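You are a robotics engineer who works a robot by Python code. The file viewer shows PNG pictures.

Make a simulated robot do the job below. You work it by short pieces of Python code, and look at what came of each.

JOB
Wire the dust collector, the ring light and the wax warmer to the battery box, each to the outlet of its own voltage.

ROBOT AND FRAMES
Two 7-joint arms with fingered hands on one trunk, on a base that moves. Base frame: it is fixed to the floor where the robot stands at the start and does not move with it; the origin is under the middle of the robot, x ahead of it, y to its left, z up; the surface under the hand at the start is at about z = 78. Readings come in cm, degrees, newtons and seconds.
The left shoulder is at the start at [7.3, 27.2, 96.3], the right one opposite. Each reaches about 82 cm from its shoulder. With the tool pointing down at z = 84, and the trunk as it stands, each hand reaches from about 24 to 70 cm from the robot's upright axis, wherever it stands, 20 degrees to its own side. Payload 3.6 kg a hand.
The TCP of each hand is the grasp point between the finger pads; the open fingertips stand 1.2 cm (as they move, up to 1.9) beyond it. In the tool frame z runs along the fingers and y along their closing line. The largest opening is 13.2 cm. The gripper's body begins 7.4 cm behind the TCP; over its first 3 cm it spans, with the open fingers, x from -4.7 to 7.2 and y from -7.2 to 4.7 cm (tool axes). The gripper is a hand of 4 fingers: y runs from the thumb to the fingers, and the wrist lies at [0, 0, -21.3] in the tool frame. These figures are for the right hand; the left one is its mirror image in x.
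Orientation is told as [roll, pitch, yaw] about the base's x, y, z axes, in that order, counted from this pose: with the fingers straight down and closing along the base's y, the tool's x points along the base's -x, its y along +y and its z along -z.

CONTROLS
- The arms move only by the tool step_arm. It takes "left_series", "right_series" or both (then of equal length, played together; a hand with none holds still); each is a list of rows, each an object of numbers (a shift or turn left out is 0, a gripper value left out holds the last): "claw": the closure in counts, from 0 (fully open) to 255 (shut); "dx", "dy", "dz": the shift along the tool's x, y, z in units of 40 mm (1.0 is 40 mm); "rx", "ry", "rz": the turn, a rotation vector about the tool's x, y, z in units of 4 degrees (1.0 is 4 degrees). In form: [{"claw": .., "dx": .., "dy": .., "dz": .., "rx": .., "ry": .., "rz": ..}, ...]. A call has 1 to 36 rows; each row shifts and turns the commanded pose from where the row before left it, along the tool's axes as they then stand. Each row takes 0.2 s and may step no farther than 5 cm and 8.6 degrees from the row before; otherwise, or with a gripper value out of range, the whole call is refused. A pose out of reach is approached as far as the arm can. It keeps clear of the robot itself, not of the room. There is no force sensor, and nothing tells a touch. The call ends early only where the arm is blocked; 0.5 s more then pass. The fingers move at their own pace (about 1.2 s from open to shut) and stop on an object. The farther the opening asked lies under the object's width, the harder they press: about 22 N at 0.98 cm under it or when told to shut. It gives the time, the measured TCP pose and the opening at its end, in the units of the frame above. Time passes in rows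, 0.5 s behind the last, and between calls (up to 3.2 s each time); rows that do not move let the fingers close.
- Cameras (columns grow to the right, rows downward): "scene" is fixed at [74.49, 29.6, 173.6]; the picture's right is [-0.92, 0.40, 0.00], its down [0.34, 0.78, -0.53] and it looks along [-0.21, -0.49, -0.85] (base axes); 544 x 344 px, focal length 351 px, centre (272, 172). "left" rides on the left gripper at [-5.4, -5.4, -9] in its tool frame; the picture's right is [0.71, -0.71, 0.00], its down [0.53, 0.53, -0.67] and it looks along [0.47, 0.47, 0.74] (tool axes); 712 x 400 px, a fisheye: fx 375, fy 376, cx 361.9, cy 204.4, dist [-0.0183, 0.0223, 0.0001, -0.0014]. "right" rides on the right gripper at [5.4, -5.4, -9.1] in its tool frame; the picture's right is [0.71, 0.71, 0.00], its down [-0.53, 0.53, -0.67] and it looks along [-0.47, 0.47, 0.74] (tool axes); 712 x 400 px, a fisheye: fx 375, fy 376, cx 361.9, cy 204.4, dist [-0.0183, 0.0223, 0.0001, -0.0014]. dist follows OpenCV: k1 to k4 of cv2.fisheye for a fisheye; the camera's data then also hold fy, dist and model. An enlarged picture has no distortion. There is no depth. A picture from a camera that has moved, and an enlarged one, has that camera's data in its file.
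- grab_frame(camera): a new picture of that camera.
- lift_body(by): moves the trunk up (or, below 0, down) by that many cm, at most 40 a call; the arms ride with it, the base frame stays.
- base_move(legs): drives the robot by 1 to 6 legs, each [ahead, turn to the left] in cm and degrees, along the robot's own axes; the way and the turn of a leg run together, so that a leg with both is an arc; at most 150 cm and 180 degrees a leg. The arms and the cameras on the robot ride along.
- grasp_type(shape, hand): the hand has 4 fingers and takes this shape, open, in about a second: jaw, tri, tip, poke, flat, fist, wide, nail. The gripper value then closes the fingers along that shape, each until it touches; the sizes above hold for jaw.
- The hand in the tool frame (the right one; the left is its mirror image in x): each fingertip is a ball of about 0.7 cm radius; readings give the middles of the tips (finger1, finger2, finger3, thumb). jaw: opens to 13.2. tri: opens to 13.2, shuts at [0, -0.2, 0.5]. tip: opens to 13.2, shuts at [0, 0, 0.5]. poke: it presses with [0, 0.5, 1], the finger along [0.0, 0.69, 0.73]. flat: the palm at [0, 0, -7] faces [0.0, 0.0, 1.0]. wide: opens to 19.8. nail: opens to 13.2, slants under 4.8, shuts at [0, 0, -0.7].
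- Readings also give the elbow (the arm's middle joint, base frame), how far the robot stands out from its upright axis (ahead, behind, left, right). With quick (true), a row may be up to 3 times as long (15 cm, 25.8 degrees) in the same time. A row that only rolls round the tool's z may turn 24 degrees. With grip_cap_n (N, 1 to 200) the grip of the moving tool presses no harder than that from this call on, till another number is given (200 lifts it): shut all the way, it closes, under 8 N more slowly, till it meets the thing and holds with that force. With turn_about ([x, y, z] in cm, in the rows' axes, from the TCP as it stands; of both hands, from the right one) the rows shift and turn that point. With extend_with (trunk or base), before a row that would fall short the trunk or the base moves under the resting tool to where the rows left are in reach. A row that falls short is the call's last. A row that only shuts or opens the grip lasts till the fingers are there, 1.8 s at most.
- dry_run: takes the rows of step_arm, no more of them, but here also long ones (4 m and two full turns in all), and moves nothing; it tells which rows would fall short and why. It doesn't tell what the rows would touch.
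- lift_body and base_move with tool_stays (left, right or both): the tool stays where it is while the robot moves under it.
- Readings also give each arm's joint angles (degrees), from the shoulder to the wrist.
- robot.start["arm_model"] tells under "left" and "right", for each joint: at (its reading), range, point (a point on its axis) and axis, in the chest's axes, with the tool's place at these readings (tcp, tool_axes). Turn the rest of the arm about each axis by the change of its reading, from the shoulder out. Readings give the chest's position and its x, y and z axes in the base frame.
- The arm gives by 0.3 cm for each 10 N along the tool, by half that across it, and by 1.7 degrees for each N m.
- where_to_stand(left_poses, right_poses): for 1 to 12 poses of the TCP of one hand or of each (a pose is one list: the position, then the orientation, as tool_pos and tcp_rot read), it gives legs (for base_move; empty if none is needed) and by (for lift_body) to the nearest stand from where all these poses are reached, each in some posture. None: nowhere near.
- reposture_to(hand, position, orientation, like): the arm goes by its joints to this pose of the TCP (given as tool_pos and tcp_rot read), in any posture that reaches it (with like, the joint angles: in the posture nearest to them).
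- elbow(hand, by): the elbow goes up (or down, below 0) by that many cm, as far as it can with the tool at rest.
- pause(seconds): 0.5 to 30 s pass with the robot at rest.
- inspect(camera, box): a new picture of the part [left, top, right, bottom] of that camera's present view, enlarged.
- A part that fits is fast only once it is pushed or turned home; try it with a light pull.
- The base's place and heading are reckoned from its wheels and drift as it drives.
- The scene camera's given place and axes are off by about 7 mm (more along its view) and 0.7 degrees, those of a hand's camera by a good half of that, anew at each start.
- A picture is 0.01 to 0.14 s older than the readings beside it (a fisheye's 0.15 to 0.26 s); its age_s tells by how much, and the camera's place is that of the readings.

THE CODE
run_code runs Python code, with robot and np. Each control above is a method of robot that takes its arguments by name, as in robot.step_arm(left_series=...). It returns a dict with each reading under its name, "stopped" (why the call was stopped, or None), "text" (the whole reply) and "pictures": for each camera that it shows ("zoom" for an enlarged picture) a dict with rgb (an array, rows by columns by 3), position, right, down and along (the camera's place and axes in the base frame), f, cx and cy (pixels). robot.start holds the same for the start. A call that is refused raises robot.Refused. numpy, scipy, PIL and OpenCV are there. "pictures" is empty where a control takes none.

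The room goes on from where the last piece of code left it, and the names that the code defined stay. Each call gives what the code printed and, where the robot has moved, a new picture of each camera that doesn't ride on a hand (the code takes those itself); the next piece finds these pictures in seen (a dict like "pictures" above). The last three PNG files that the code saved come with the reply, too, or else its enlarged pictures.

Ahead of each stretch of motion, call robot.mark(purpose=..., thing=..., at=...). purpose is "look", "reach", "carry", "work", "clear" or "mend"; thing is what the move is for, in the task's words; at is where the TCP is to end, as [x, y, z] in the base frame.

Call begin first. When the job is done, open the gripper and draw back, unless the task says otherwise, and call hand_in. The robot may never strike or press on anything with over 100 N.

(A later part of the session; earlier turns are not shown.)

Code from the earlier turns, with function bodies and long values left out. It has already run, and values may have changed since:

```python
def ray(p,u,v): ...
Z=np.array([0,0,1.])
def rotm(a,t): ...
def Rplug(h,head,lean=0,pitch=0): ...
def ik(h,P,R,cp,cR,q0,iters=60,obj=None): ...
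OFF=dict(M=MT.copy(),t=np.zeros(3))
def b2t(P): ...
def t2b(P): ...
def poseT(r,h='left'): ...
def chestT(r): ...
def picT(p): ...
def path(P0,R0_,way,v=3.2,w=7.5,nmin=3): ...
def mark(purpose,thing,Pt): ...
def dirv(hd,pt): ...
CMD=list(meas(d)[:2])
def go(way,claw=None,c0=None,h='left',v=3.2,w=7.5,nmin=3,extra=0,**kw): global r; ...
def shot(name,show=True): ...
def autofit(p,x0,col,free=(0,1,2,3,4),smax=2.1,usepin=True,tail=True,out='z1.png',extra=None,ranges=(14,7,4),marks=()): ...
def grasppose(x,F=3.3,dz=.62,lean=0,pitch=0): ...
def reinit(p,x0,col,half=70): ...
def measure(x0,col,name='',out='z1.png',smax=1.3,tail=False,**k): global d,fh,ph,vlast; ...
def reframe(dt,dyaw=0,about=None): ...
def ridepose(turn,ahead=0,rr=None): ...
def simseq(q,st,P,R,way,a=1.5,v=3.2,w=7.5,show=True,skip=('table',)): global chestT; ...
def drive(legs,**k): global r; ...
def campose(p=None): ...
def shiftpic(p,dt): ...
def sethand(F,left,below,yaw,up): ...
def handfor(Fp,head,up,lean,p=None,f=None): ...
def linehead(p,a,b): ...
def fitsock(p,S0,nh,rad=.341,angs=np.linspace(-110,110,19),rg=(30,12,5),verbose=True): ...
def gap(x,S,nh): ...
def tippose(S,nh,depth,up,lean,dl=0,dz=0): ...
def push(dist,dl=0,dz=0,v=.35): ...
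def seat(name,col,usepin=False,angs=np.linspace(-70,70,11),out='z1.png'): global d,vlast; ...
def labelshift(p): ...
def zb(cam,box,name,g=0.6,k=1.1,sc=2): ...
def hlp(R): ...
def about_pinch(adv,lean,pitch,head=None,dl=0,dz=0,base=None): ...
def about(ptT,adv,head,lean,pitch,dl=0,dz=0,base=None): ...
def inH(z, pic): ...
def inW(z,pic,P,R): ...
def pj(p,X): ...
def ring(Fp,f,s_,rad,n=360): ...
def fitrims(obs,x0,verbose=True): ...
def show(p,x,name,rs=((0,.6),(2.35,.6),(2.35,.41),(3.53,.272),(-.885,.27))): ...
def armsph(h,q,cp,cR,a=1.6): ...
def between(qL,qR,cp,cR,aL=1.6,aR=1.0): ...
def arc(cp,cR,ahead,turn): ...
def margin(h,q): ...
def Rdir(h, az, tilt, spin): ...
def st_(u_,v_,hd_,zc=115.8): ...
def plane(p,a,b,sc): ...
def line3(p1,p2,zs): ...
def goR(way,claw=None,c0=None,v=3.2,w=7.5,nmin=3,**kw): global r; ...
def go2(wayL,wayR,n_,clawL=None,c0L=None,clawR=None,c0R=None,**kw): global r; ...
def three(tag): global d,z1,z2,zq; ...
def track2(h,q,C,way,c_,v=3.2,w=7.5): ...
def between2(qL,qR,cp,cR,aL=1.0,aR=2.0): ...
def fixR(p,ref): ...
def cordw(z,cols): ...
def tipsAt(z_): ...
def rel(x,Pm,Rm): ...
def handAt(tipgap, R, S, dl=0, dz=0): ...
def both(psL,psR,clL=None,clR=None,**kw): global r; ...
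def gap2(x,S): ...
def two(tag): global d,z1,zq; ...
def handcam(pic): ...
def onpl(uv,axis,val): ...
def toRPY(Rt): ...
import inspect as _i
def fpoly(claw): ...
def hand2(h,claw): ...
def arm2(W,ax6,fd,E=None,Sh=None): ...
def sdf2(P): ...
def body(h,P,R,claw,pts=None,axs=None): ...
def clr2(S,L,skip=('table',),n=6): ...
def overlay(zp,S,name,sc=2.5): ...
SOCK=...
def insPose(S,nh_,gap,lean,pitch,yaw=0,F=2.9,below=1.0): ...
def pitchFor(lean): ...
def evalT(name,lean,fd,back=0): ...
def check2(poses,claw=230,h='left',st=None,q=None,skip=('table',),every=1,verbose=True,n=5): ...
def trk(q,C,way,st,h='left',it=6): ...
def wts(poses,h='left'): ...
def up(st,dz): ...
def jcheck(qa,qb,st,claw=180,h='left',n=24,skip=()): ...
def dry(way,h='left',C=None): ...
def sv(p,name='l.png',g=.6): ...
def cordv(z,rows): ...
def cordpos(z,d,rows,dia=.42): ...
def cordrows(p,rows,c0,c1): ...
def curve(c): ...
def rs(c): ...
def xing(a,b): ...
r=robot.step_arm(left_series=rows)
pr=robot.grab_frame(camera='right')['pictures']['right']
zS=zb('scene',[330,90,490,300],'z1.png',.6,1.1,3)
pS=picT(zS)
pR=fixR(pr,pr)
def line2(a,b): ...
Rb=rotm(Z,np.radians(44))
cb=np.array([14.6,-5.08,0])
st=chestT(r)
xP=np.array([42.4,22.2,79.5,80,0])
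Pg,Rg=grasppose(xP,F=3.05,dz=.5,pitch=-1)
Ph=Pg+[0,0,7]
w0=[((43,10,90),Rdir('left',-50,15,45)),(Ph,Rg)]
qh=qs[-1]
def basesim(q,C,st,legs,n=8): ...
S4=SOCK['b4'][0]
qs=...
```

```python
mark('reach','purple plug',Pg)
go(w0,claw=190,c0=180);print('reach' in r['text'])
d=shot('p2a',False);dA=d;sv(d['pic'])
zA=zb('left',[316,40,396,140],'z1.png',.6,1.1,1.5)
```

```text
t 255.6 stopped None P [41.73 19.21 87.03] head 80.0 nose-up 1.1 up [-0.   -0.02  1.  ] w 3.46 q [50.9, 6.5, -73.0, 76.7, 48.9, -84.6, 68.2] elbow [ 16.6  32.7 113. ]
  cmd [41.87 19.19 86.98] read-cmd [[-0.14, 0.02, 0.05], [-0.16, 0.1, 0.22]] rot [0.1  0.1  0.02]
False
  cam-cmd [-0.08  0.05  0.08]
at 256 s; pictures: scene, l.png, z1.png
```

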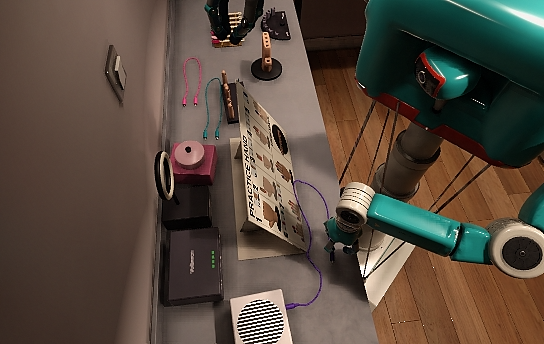

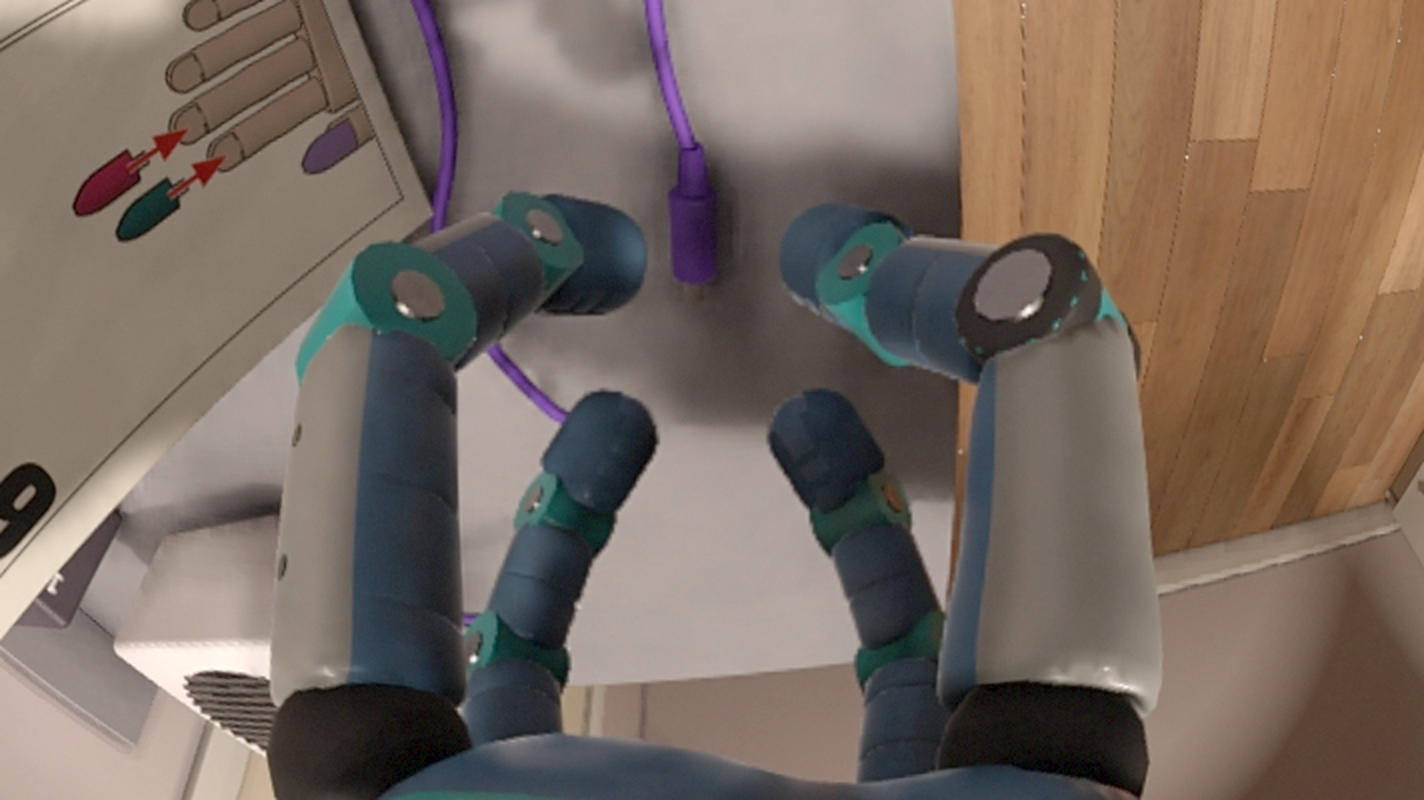

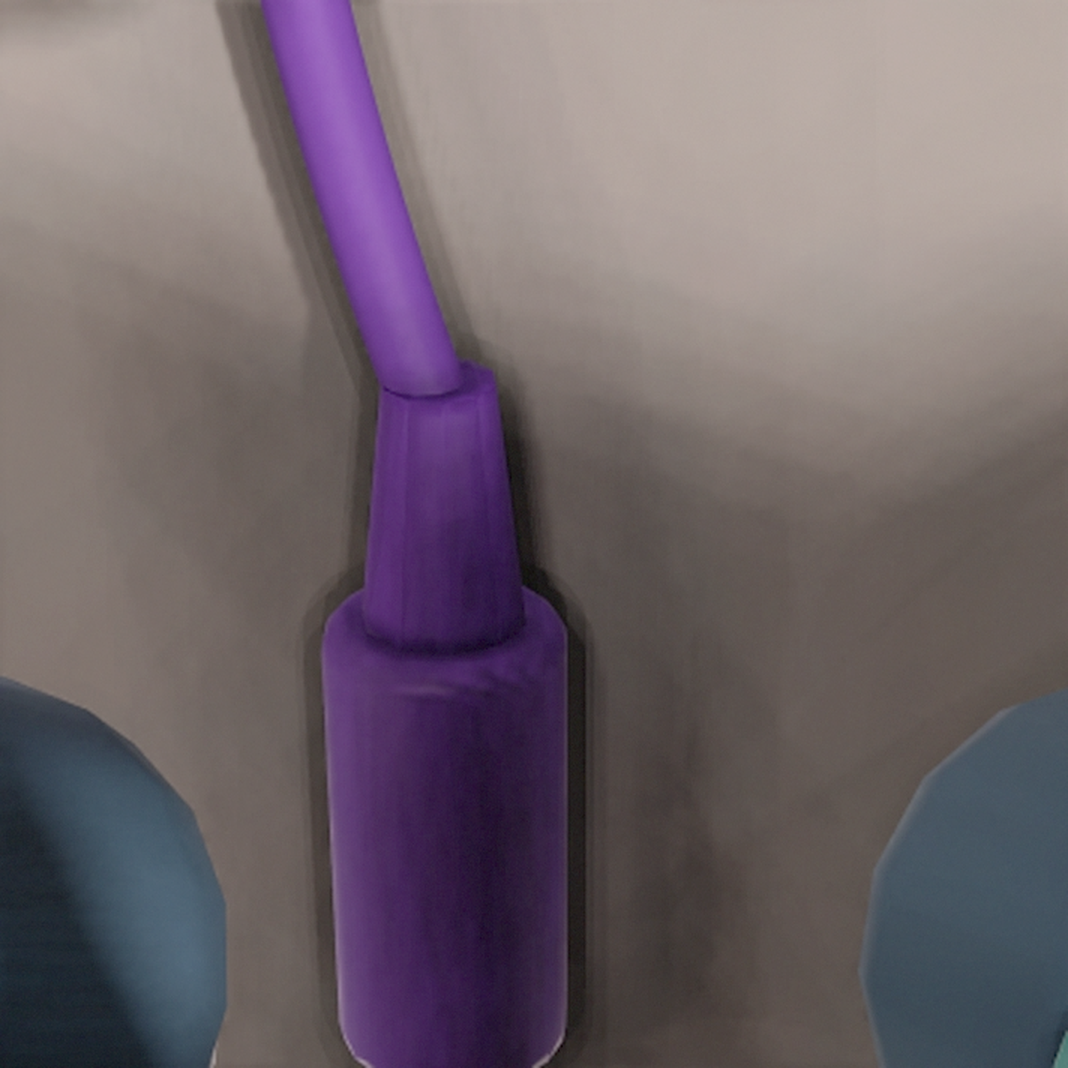

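```python
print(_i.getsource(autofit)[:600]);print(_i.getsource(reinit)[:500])
xA=measure(np.array([42.9,22.2,79.5,80,0]),'purple','p2a');print(xA)
C0=[CMD[0].copy(),CMD[1].copy()]
drive([[-4,0],[0,-54]],tool_stays='left')
CMD[:]=campose();CMDR=list(poseT(r,'right'))
xB=measure(xA,'purple','p2b',out='z2.png');print(xB, CMD[0]-C0[0], hlp(CMD[1]))
sv(d['pic'])
```

```text
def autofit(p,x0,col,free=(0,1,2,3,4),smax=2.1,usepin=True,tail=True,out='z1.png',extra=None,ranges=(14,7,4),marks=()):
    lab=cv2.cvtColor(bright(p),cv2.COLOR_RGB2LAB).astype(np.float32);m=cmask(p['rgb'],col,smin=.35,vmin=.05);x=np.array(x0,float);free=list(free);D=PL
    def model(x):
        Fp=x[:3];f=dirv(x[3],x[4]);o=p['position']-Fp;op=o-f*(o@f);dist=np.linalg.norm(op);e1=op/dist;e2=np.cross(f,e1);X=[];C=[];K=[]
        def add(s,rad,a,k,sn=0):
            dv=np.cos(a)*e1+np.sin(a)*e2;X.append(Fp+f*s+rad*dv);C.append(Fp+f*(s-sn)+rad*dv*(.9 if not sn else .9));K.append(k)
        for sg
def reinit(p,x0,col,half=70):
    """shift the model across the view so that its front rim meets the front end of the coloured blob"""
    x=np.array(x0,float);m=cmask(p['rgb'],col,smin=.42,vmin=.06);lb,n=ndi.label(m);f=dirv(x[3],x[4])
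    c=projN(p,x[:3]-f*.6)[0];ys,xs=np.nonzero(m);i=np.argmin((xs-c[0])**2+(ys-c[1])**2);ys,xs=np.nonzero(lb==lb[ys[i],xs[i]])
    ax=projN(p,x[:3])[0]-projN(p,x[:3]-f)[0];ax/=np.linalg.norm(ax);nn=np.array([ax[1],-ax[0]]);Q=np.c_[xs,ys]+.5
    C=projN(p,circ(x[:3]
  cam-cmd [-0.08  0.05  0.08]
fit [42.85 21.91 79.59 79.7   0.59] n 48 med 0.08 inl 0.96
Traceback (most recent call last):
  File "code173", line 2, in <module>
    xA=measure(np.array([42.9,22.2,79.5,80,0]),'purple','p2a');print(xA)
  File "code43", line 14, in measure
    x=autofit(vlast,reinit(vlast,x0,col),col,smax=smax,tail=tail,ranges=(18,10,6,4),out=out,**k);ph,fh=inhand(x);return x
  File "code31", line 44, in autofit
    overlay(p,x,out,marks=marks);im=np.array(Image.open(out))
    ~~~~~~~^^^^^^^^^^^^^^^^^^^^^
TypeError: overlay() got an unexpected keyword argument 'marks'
at 256 s; pictures: 491_zoom.png
```

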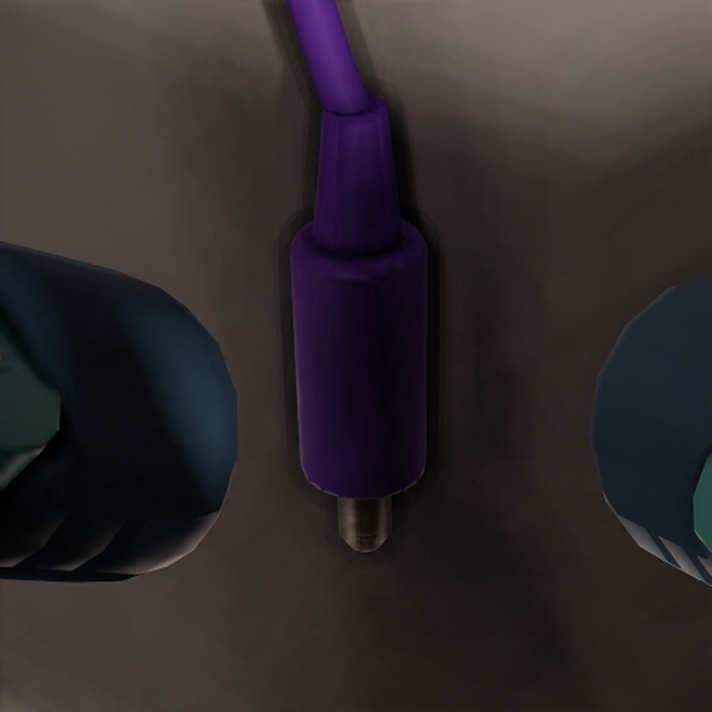

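```python
import linecache,ast,builtins
keys=[k for k in linecache.cache if str(k).startswith('code')]
num=lambda k:int(''.join(ch for ch in k if ch.isdigit()))
defs={}
for k in sorted(keys,key=num):
    src=''.join(linecache.cache[k][2])
    try: tr_=ast.parse(src)
    except Exception: continue
    for nd in tr_.body:
        if isinstance(nd,ast.FunctionDef): defs.setdefault(nd.name,[]).append((num(k),ast.get_source_segment(src,nd)))
print(len(keys),max(map(num,keys)))
first_new=146
for nm_,lst in defs.items():
    old=[a for a in lst if a[0]<first_new];new=[a for a in lst if a[0]>=first_new]
    if old and (new or not callable(globals().get(nm_))): print(nm_,[a[0] for a in lst],type(globals().get(nm_)).__name__)
```

```text
175 174
B [6] ndarray
at 256 s; pictures: none, as the robot has not moved
```

```python
for nm_,lst in defs.items():
    if len(lst)>1 or not callable(globals().get(nm_)): print(nm_,[a[0] for a in lst],type(globals().get(nm_)).__name__)
print([ (nm_,lst[-1][0]) for nm_,lst in defs.items() if lst[-1][0]>130])
```

```text
B [6] ndarray
chestT [17, 20] function
poseT [17, 20] function
go [20, 25] function
plan [20, 25] function
shot [21, 25] function
grasppose [25, 33] function
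overlay [28, 137] function
three [72, 91] function
[('overlay', 137), ('fpoly', 137), ('hand2', 137), ('arm2', 137), ('sdf2', 137), ('body', 137), ('clr2', 137), ('insPose', 138), ('pitchFor', 139), ('evalT', 139), ('check2', 140), ('trk', 141), ('wts', 143), ('up', 144), ('jcheck', 145), ('dry', 146), ('sv', 148), ('cordv', 150), ('cordpos', 150), ('cordrows', 152), ('curve', 152), ('rs', 152), ('xing', 153), ('line2', 170), ('basesim', 171)]
at 256 s; pictures: none, as the robot has not moved
```

```python
ovsph=overlay
exec(defs['overlay'][0][1],globals())
assigned=set()
for k in keys:
    if num(k)>=132:
        for nd in ast.parse(''.join(linecache.cache[k][2])).body:
            if isinstance(nd,ast.FunctionDef): continue
            for t_ in ast.walk(nd):
                if isinstance(t_,ast.Name) and isinstance(t_.ctx,ast.Store): assigned.add(t_.id)
import dis,types
def gl(co):
    s_={i.argval for i in dis.get_instructions(co) if i.opname=='LOAD_GLOBAL'}
    for c__ in co.co_consts:
        if isinstance(c__,types.CodeType): s_|=gl(c__)
    return s_
for nm_,lst in defs.items():
    fn=globals().get(nm_)
    if callable(fn) and hasattr(fn,'__code__') and lst[0][0]<132:
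        u_=(gl(fn.__code__)&assigned)-{'r','CMD','CMDR','d'}
        if u_: print(nm_,u_)
```

```text
H {'zz'}
sockpose {'SOCK'}
at 256 s; pictures: none, as the robot has not moved
```

```python
xA=measure(np.array([42.9,22.0,79.5,80,0]),'purple','p2a');print(xA)
C0=[CMD[0].copy(),CMD[1].copy()]
drive([[-4,0],[0,-54]],tool_stays='left')
CMD[:]=campose();CMDR=list(poseT(r,'right'))
print(CMD[0]-C0[0], hlp(CMD[1]))
x0_=xA.copy();x0_[:3]+=CMD[0]-C0[0]
xB=measure(x0_,'purple','p2b',out='z2.png');print(xB)
sv(d['pic'])
```

```text
cam-cmd [-0.08  0.05  0.08]
fit [42.85 21.9  79.6  79.75  0.66] n 47 med 0.03 inl 0.96
in hand: F 2.71 left -0.49 below TCP 7.42  yaw -0.3 nose-up -0.3
[42.85 21.9  79.6  79.75  0.66]
t 265.4 stopped None P [40.82 19.94 86.97] head 81.1 nose-up 1.0 up [ 0.   -0.02  1.  ] w 3.46 q [17.4, 54.1, -58.7, 124.4, 40.8, -84.1, 111.1] elbow [ 31.8  46.5 113.9]
  base [ 10.8   -6.91 -25.8 ] [ 12.   -2.8 132.6] read-cmd [[-1.05, 0.75, -0.01], [-1.24, 0.69, 0.22]] [-0.    0.28  1.12]
[-1.07  0.69  0.2 ] [81.06 -0.26 -0.95]
  cam-cmd [0. 0. 0.]
fit [42.13 22.57 79.71 80.71 -0.74] n 48 med 0.09 inl 0.92
in hand: F 2.75 left -0.93 below TCP 7.51  yaw -0.4 nose-up -1.7
[42.13 22.57 79.71 80.71 -0.74]
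at 265 s; pictures: scene, z1.png, z2.png, l.png
```

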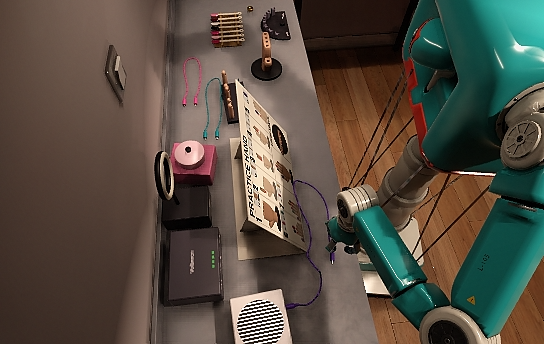

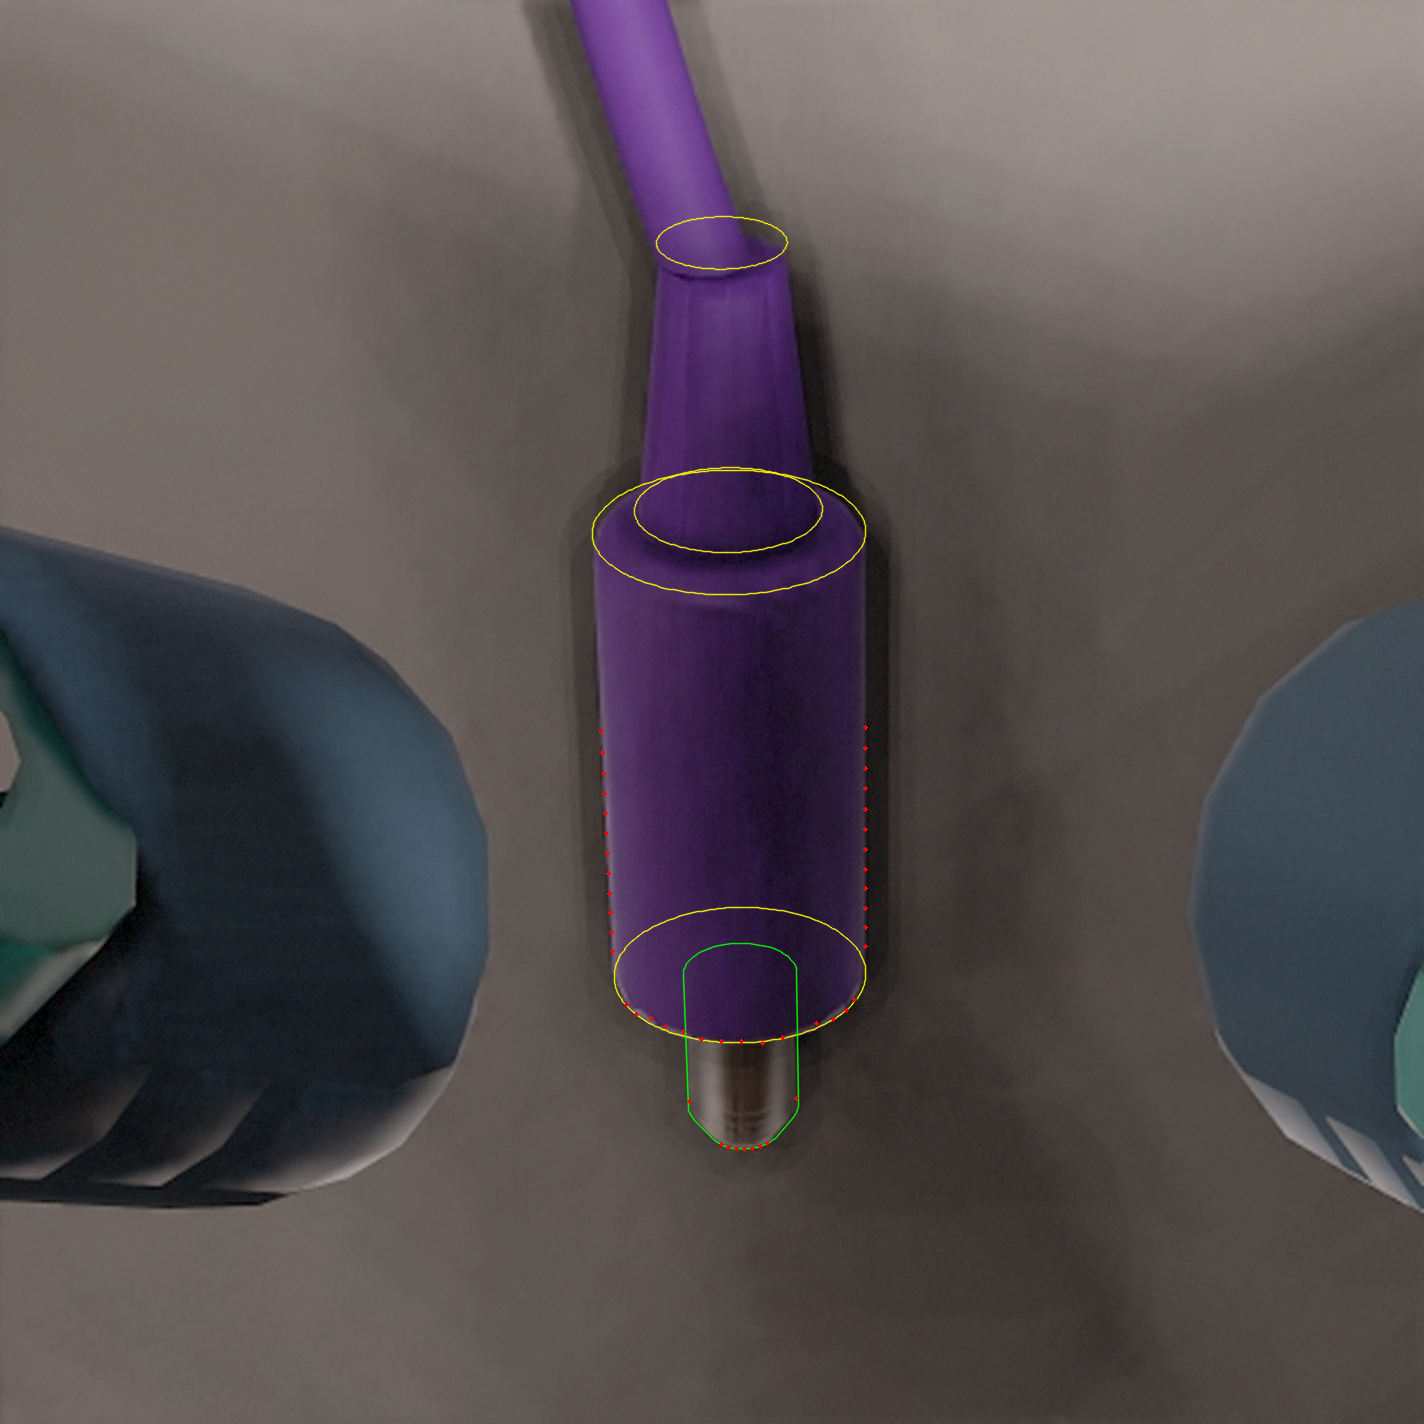

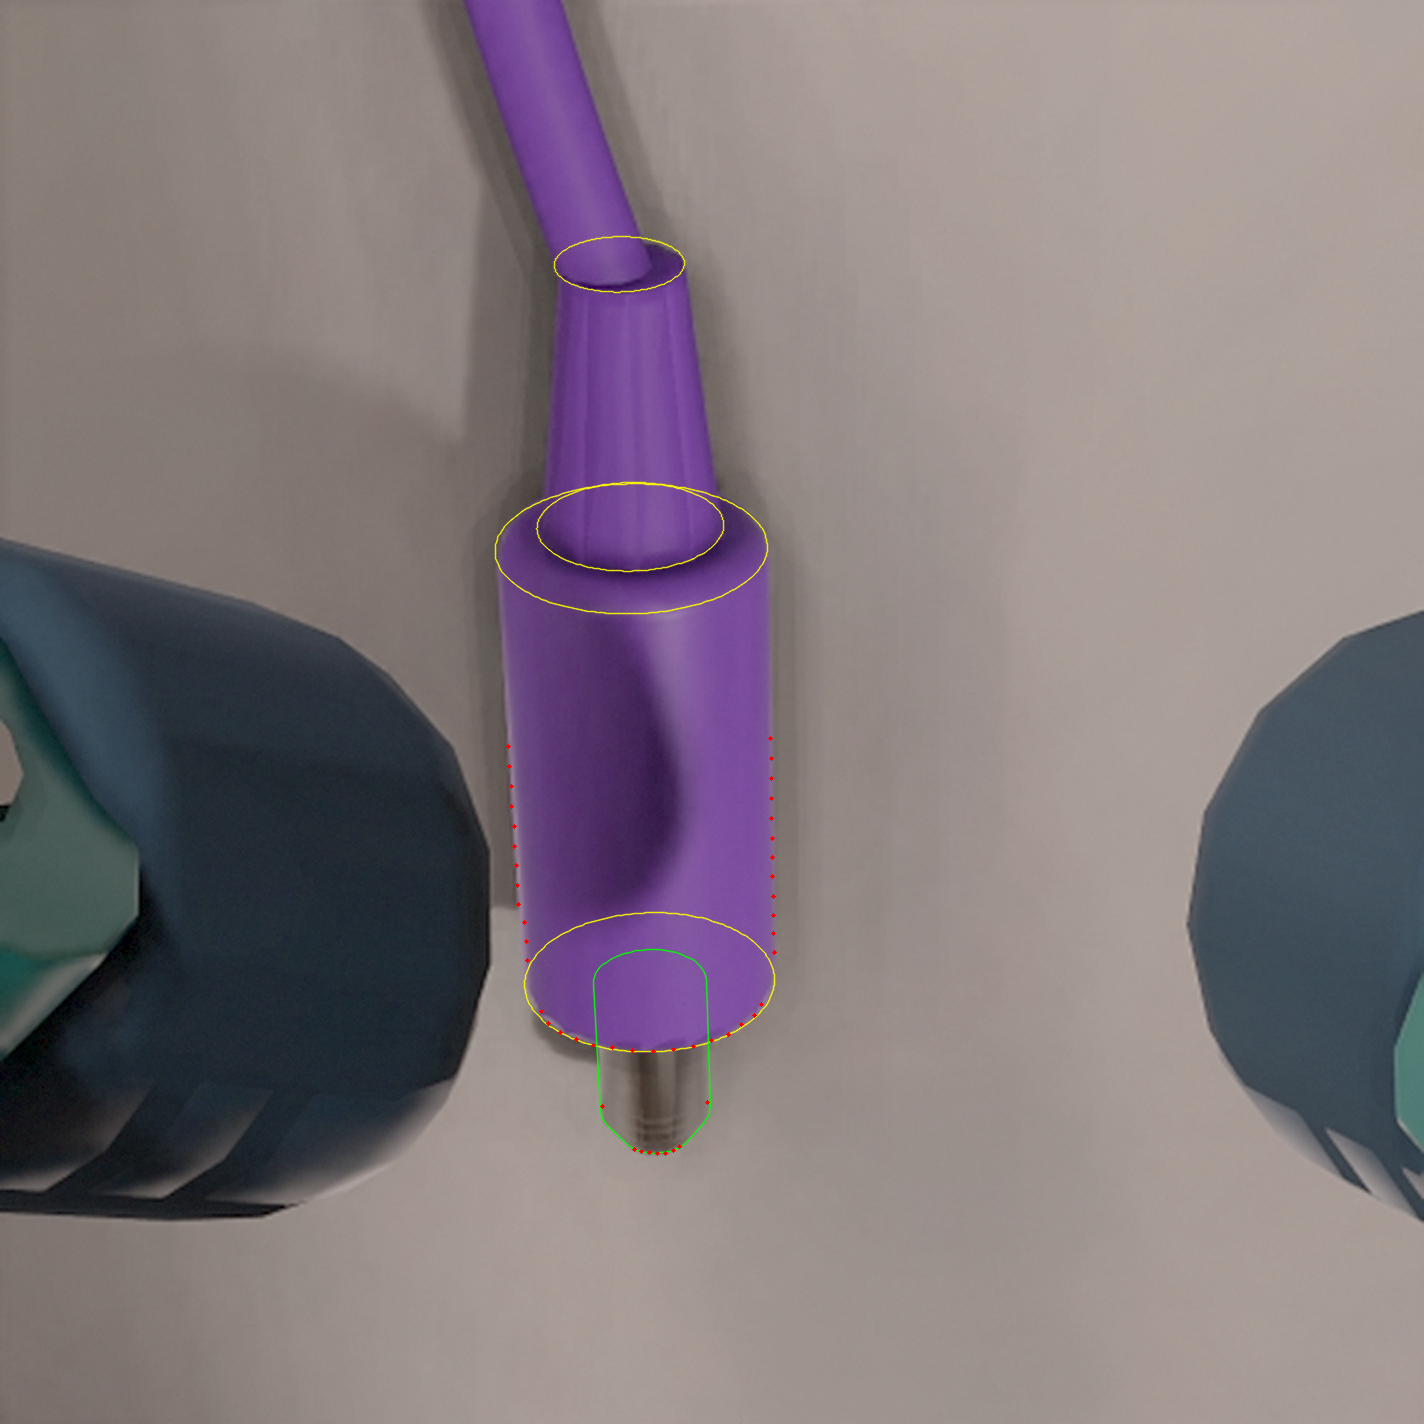

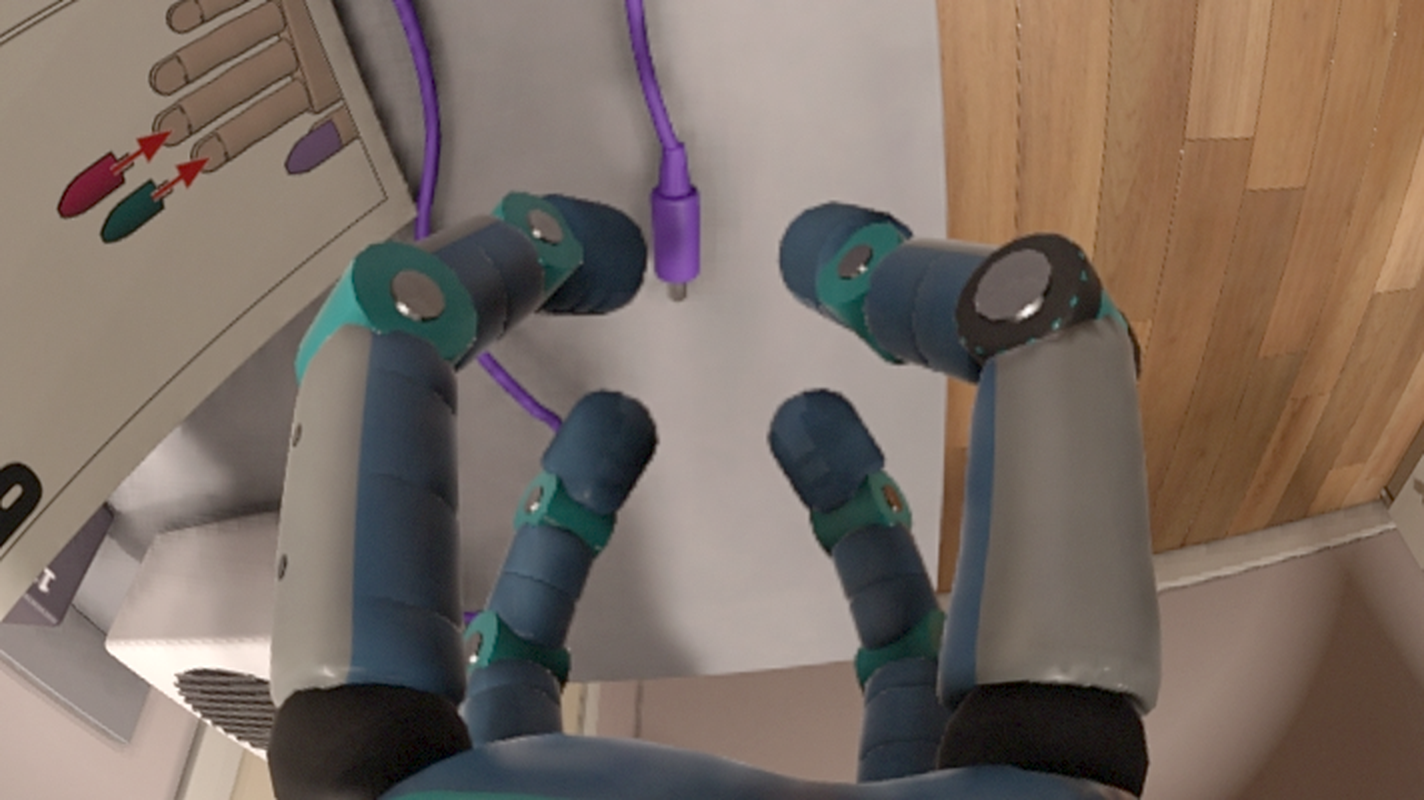

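```python
import copy
OFFS=copy.deepcopy(OFF);OFFS['t']=OFFS['t']+np.array([.7,.1,0])
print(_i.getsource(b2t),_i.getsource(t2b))
reframe(np.r_[(xA-xB)[:2],0],-1.0,xB[:3]);CMD[:]=campose();CMDR=list(poseT(r,'right'))
print(CMD[0],chestT(r)[0],b2t([*r['robot x, y, heading'][:2],0]))
for k in sorted(keys,key=num):
    src=''.join(linecache.cache[k][2])
    if 100<num(k)<132 and ('go(' in src or 'step_arm' in src) : print('#####',k);print(src[:1100])
```

```text
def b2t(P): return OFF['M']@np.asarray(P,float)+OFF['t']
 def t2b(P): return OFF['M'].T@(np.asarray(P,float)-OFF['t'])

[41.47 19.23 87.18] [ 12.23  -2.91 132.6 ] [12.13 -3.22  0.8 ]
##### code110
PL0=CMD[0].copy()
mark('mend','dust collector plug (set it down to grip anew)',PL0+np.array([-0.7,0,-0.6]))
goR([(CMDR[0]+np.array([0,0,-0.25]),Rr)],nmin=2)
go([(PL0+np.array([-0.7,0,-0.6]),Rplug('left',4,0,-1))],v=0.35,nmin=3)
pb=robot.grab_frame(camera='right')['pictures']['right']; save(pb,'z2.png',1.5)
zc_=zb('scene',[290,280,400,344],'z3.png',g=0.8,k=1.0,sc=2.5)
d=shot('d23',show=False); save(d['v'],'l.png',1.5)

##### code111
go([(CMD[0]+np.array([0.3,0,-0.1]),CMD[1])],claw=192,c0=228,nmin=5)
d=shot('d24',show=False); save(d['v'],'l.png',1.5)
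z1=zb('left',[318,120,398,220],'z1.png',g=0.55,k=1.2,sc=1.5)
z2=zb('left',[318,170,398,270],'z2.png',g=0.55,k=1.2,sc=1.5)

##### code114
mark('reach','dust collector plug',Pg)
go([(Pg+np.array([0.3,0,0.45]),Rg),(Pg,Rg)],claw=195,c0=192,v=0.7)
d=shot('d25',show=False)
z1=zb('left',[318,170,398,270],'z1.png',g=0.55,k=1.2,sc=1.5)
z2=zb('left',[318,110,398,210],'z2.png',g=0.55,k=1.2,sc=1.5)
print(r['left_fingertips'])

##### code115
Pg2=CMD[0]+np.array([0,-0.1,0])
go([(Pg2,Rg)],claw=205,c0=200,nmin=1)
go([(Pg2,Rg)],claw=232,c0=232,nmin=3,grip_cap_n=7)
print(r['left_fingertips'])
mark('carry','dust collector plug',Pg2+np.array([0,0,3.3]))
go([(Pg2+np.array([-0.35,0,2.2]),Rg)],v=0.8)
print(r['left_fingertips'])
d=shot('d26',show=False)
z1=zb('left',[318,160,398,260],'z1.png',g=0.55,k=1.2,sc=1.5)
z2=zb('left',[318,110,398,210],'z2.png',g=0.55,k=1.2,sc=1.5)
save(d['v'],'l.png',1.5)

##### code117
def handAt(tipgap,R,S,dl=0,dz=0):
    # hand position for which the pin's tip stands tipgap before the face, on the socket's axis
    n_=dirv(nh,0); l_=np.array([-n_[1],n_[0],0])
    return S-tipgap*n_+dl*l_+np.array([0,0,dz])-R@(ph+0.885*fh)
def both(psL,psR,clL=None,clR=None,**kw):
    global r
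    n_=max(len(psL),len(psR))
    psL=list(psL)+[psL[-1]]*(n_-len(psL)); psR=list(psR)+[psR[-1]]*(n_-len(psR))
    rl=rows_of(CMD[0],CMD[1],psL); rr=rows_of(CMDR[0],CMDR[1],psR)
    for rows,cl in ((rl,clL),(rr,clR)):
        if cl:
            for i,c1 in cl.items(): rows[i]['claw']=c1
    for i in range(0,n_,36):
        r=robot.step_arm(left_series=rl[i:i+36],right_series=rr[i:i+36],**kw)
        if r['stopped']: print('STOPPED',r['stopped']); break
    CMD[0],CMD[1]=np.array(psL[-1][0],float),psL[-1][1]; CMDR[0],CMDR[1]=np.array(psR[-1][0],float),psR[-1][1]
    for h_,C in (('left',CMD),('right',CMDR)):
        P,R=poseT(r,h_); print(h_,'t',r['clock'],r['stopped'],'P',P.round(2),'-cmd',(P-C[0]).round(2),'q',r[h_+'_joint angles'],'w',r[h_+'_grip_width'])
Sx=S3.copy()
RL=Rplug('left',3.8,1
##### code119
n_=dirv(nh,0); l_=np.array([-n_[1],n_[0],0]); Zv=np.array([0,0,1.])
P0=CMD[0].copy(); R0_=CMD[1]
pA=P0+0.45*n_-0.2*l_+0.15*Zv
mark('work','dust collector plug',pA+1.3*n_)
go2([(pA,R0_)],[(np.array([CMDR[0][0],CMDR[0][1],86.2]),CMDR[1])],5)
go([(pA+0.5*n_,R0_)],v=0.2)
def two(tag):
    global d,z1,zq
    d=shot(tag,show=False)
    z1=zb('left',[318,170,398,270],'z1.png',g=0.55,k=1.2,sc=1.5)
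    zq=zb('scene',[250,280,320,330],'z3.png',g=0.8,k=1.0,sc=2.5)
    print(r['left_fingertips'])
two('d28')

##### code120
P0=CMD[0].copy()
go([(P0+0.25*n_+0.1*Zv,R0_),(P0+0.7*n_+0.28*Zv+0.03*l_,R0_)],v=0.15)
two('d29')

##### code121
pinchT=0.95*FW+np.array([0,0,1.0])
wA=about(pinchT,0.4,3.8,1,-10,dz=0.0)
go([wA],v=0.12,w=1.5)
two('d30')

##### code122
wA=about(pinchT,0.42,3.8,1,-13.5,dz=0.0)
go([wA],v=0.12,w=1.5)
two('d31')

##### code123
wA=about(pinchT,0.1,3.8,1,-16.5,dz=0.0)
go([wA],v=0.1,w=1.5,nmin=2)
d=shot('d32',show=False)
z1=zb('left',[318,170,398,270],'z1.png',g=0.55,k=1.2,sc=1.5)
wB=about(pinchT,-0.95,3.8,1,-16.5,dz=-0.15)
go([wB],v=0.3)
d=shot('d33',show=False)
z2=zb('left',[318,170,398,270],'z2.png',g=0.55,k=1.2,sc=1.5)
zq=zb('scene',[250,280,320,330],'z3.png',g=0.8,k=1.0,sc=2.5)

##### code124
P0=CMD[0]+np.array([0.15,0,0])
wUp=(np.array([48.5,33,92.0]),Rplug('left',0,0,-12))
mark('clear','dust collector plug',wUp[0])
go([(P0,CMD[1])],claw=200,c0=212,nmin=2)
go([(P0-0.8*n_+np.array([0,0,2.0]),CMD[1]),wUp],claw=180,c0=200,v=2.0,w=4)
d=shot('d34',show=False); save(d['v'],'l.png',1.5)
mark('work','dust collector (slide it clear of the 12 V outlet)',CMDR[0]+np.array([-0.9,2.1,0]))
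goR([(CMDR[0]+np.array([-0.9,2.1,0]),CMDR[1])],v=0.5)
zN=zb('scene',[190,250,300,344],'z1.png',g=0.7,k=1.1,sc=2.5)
at 265 s; pictures: none, as the robot has not moved
```

```python
x=xA.copy();x[2]=79.5;x[4]=0
Pg,Rg=grasppose(x,F=3.05,dz=.5,pitch=-1);print(Pg)
mark('reach','purple plug',Pg)
check2(path(*CMD,[(Pg+[0,0,.6],Rg)]),192)
go([(Pg+[0,0,.6],Rg)],claw=192,v=1.8)
xC=measure(xA,'purple','p2c');print(xC,r['left_fingertips'])
```

```text
[42.3  18.89 79.98]
rows 5 ikerr 0.0 margin 21 q [ 16.  48. -62. 111.  36. -76. 107.] j4 min/max 111.0 123.0 elbow [ 32.  44. 112.] [(4.32, ('poster', 'knuck'), 4), (4.44, ('poster', 'fing'), 4), (4.48, ('plate', 'knuck'), 4), (4.61, ('plate', 'fing'), 4), (7.56, ('poster', 'palm'), 4)]
t 267.0 stopped None P [42.27 18.98 80.39] head 80.2 nose-up 0.9 up [-0.   -0.02  1.  ] w 3.29 q [15.6, 48.1, -61.5, 111.1, 35.8, -76.0, 106.6] elbow [ 31.8  44.2 111.2]
  cmd [42.3  18.89 80.58] read-cmd [[-0.04, 0.09, -0.19], [-0.03, 0.06, 0.07]] rot [-0.2  -0.01  0.39]
  cam-cmd [ 0.08  0.02 -0.11]
fit [43.   21.88 79.56 79.38  1.22] n 47 med 0.41 inl 0.85
in hand: F 3.04 left -0.15 below TCP 1.07  yaw -0.4 nose-up 0.2
[43.   21.88 79.56 79.38  1.22] [[-2.32, 0.0, 0.52], [0.03, 2.34, 0.52], [2.26, 0.07, 0.53], [-0.01, -2.34, 0.52]]
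at 267 s; pictures: scene, z1.png
```

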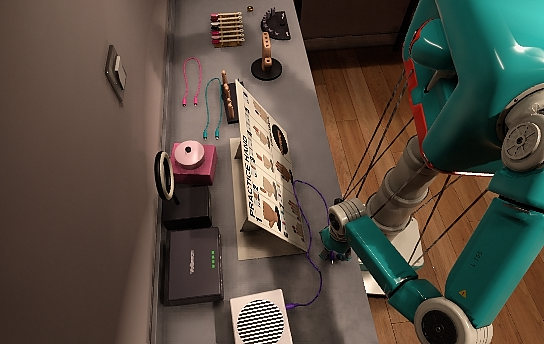

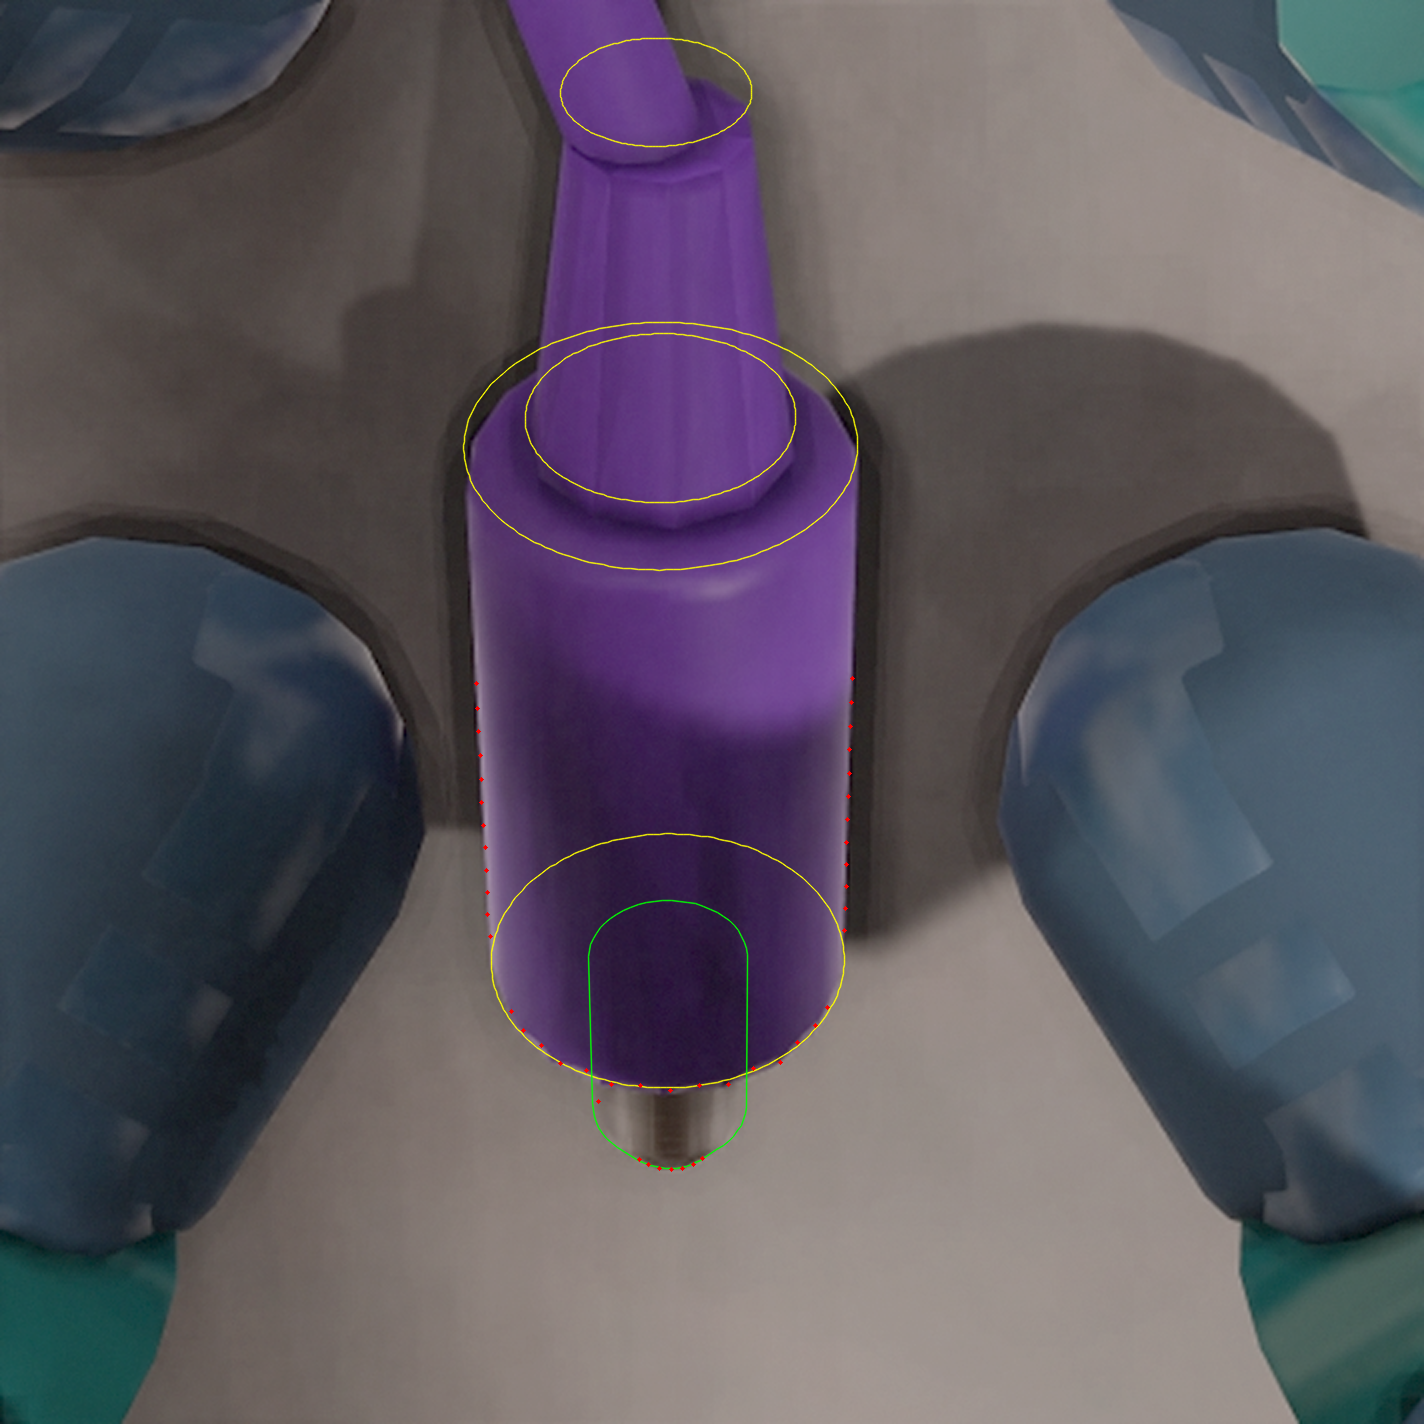

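```python
lf_=dirv(xC[3]+90,0)
Pg=CMD[0]-.14*lf_+[0,0,-.56]
go([(Pg,Rg)],claw=196,c0=192,v=.7)
xD=measure(xC,'purple','p2d');print(xD,r['left_fingertips'])
```

```text
t 267.8 stopped None P [42.28 18.93 80.11] head 80.1 nose-up 0.6 up [-0.   -0.01  1.  ] w 3.15 q [15.6, 47.7, -61.5, 110.2, 35.7, -75.5, 106.2] elbow [ 31.7  44.  111.3]
  cmd [42.44 18.86 80.02] read-cmd [[-0.16, 0.07, 0.09], [-0.16, -0.01, 0.29]] rot [-0.38 -0.04  0.34]
  cam-cmd [ 0.04 -0.05  0.07]
fit [43.03 21.85 79.38 79.43  1.28] n 45 med 0.23 inl 0.87
in hand: F 3.03 left -0.04 below TCP 0.69  yaw -0.3 nose-up 0.3
[43.03 21.85 79.38 79.43  1.28] [[-2.19, 0.05, 0.45], [-0.07, 2.17, 0.53], [2.21, -0.01, 0.48], [-0.04, -2.26, 0.54]]
at 268 s; pictures: scene, z1.png
```

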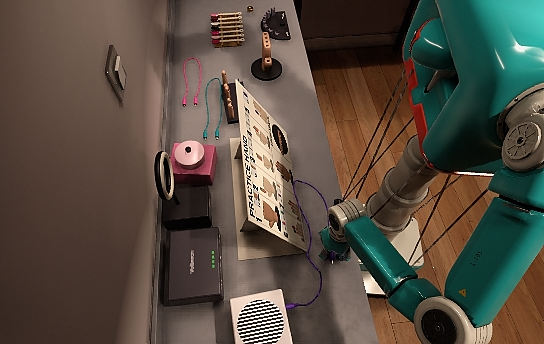

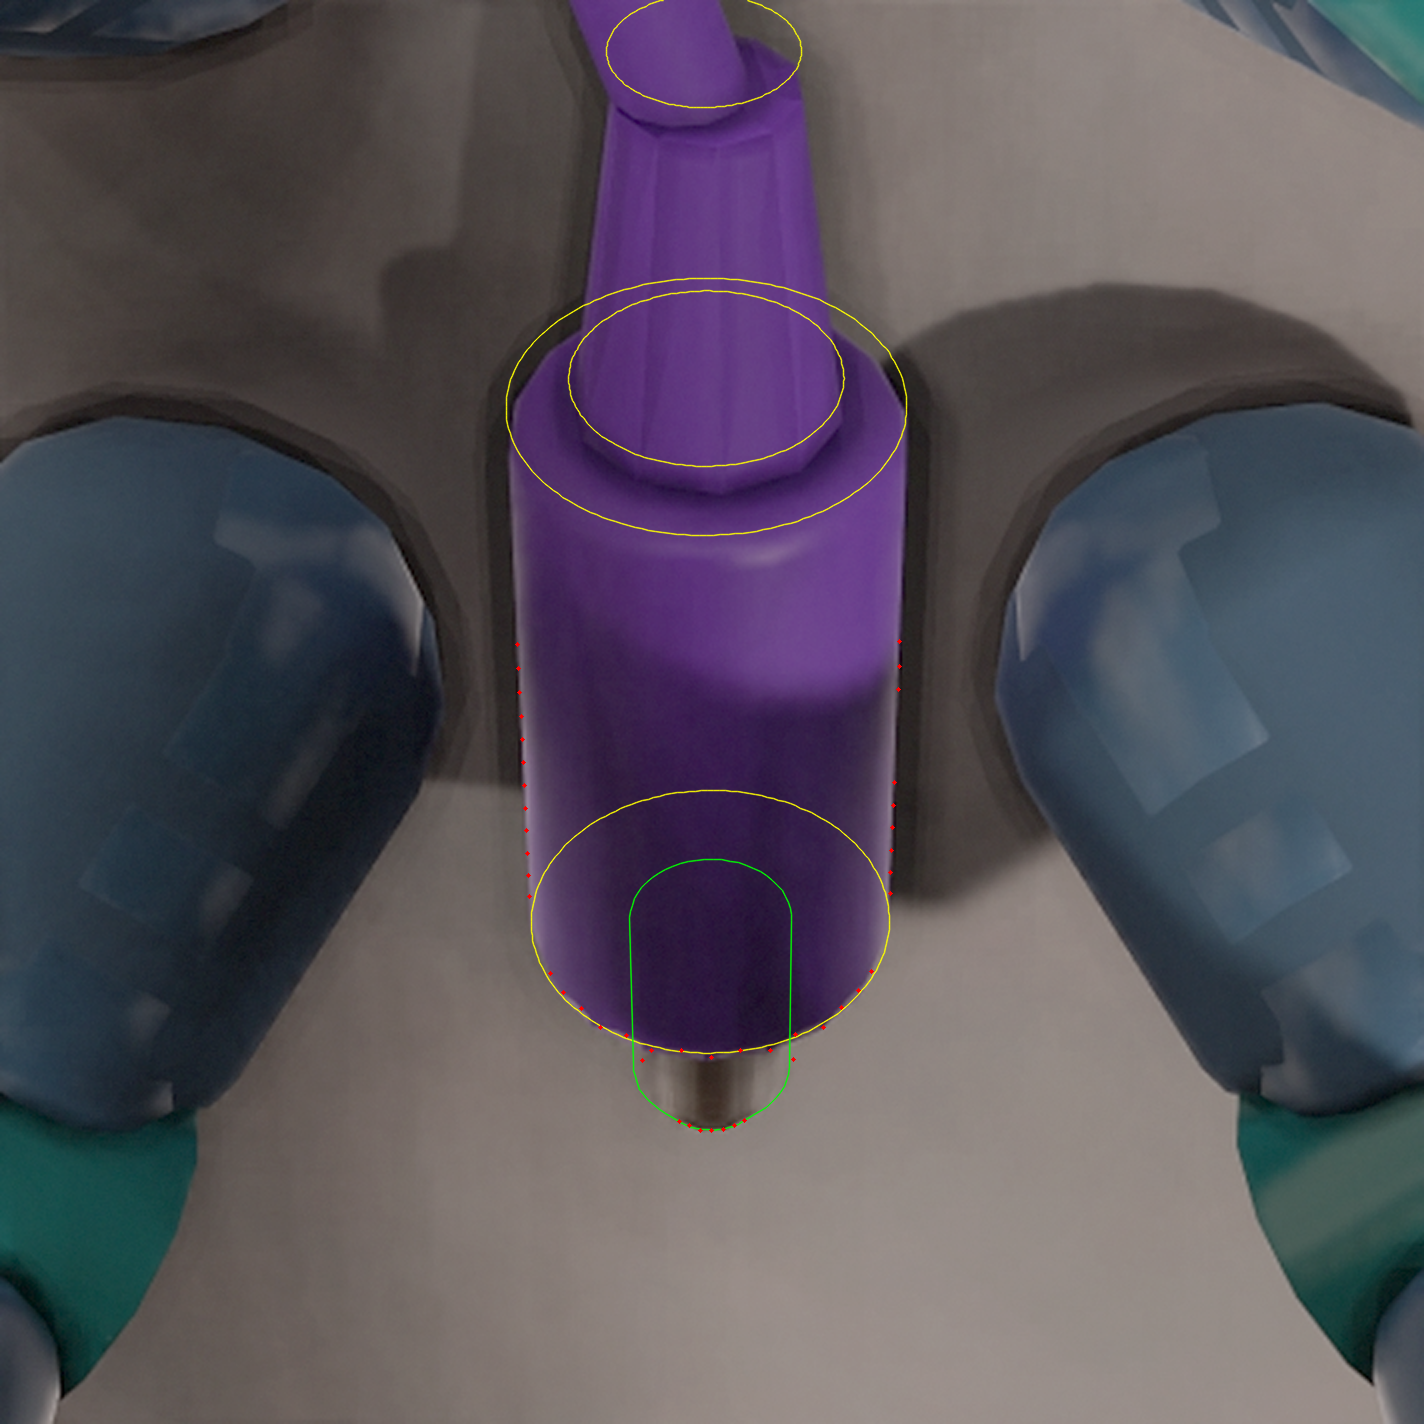

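```python
go([(Pg,Rg)],claw=205,c0=200,nmin=1)
go([(Pg,Rg)],claw=232,c0=232,nmin=3,grip_cap_n=7)
print(r['left_fingertips'])
mark('carry','purple plug',insPose(S4,0,1.6,-6,-4)[0])
go([(Pg+np.array([0,0,3.2]),Rg)],v=0.8)
print(r['left_fingertips'])
d=shot('p2e',show=False);sv(d['pic'])
z1=zb('left',[318,160,398,260],'z1.png',g=0.55,k=1.2,sc=1.5)
z2=zb('left',[318,110,398,210],'z2.png',g=0.55,k=1.2,sc=1.5)
```

```text
t 269.3 stopped None P [42.48 18.91 80.13] head 80.1 nose-up 0.7 up [-0.01 -0.01  1.  ] w 2.6 q [15.6, 47.7, -61.5, 110.2, 35.7, -75.5, 106.2] elbow [ 31.8  43.9 111.3]
  cmd [42.44 18.86 80.02] read-cmd [[0.03, 0.04, 0.11], [-0.14, -0.02, 0.27]] rot [-0.34 -0.07  0.34]
t 270.3 stopped None P [42.44 18.96 80.11] head 79.6 nose-up 1.2 up [-0.01 -0.02  1.  ] w 1.56 q [15.8, 47.6, -61.7, 110.1, 35.4, -75.8, 106.0] elbow [ 31.9  43.8 111.2]
  cmd [42.44 18.86 80.02] read-cmd [[-0.0, 0.1, 0.09], [-0.03, 0.04, 0.24]] rot [ 0.09 -0.24 -0.13]
[[-0.95, -0.01, 0.29], [-0.04, 1.52, 0.5], [1.35, 0.01, 0.46], [0.0, -1.07, 0.43]]
t 272.2 stopped None P [42.48 18.94 83.05] head 79.7 nose-up 1.0 up [-0.01 -0.02  1.  ] w 1.55 q [17.1, 50.4, -60.9, 116.1, 37.8, -79.2, 108.1] elbow [ 32.6  44.9 112.6]
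  cmd [42.44 18.86 83.22] read-cmd [[0.04, 0.07, -0.17], [-0.11, -0.04, -0.02]] rot [-0.1  -0.14 -0.07]
[[-0.95, -0.01, 0.29], [-0.04, 1.52, 0.5], [1.35, 0.01, 0.46], [0.01, -1.08, 0.33]]
  cam-cmd [ 0.04  0.05 -0.05]
at 272 s; pictures: scene, l.png, z1.png, z2.png
```

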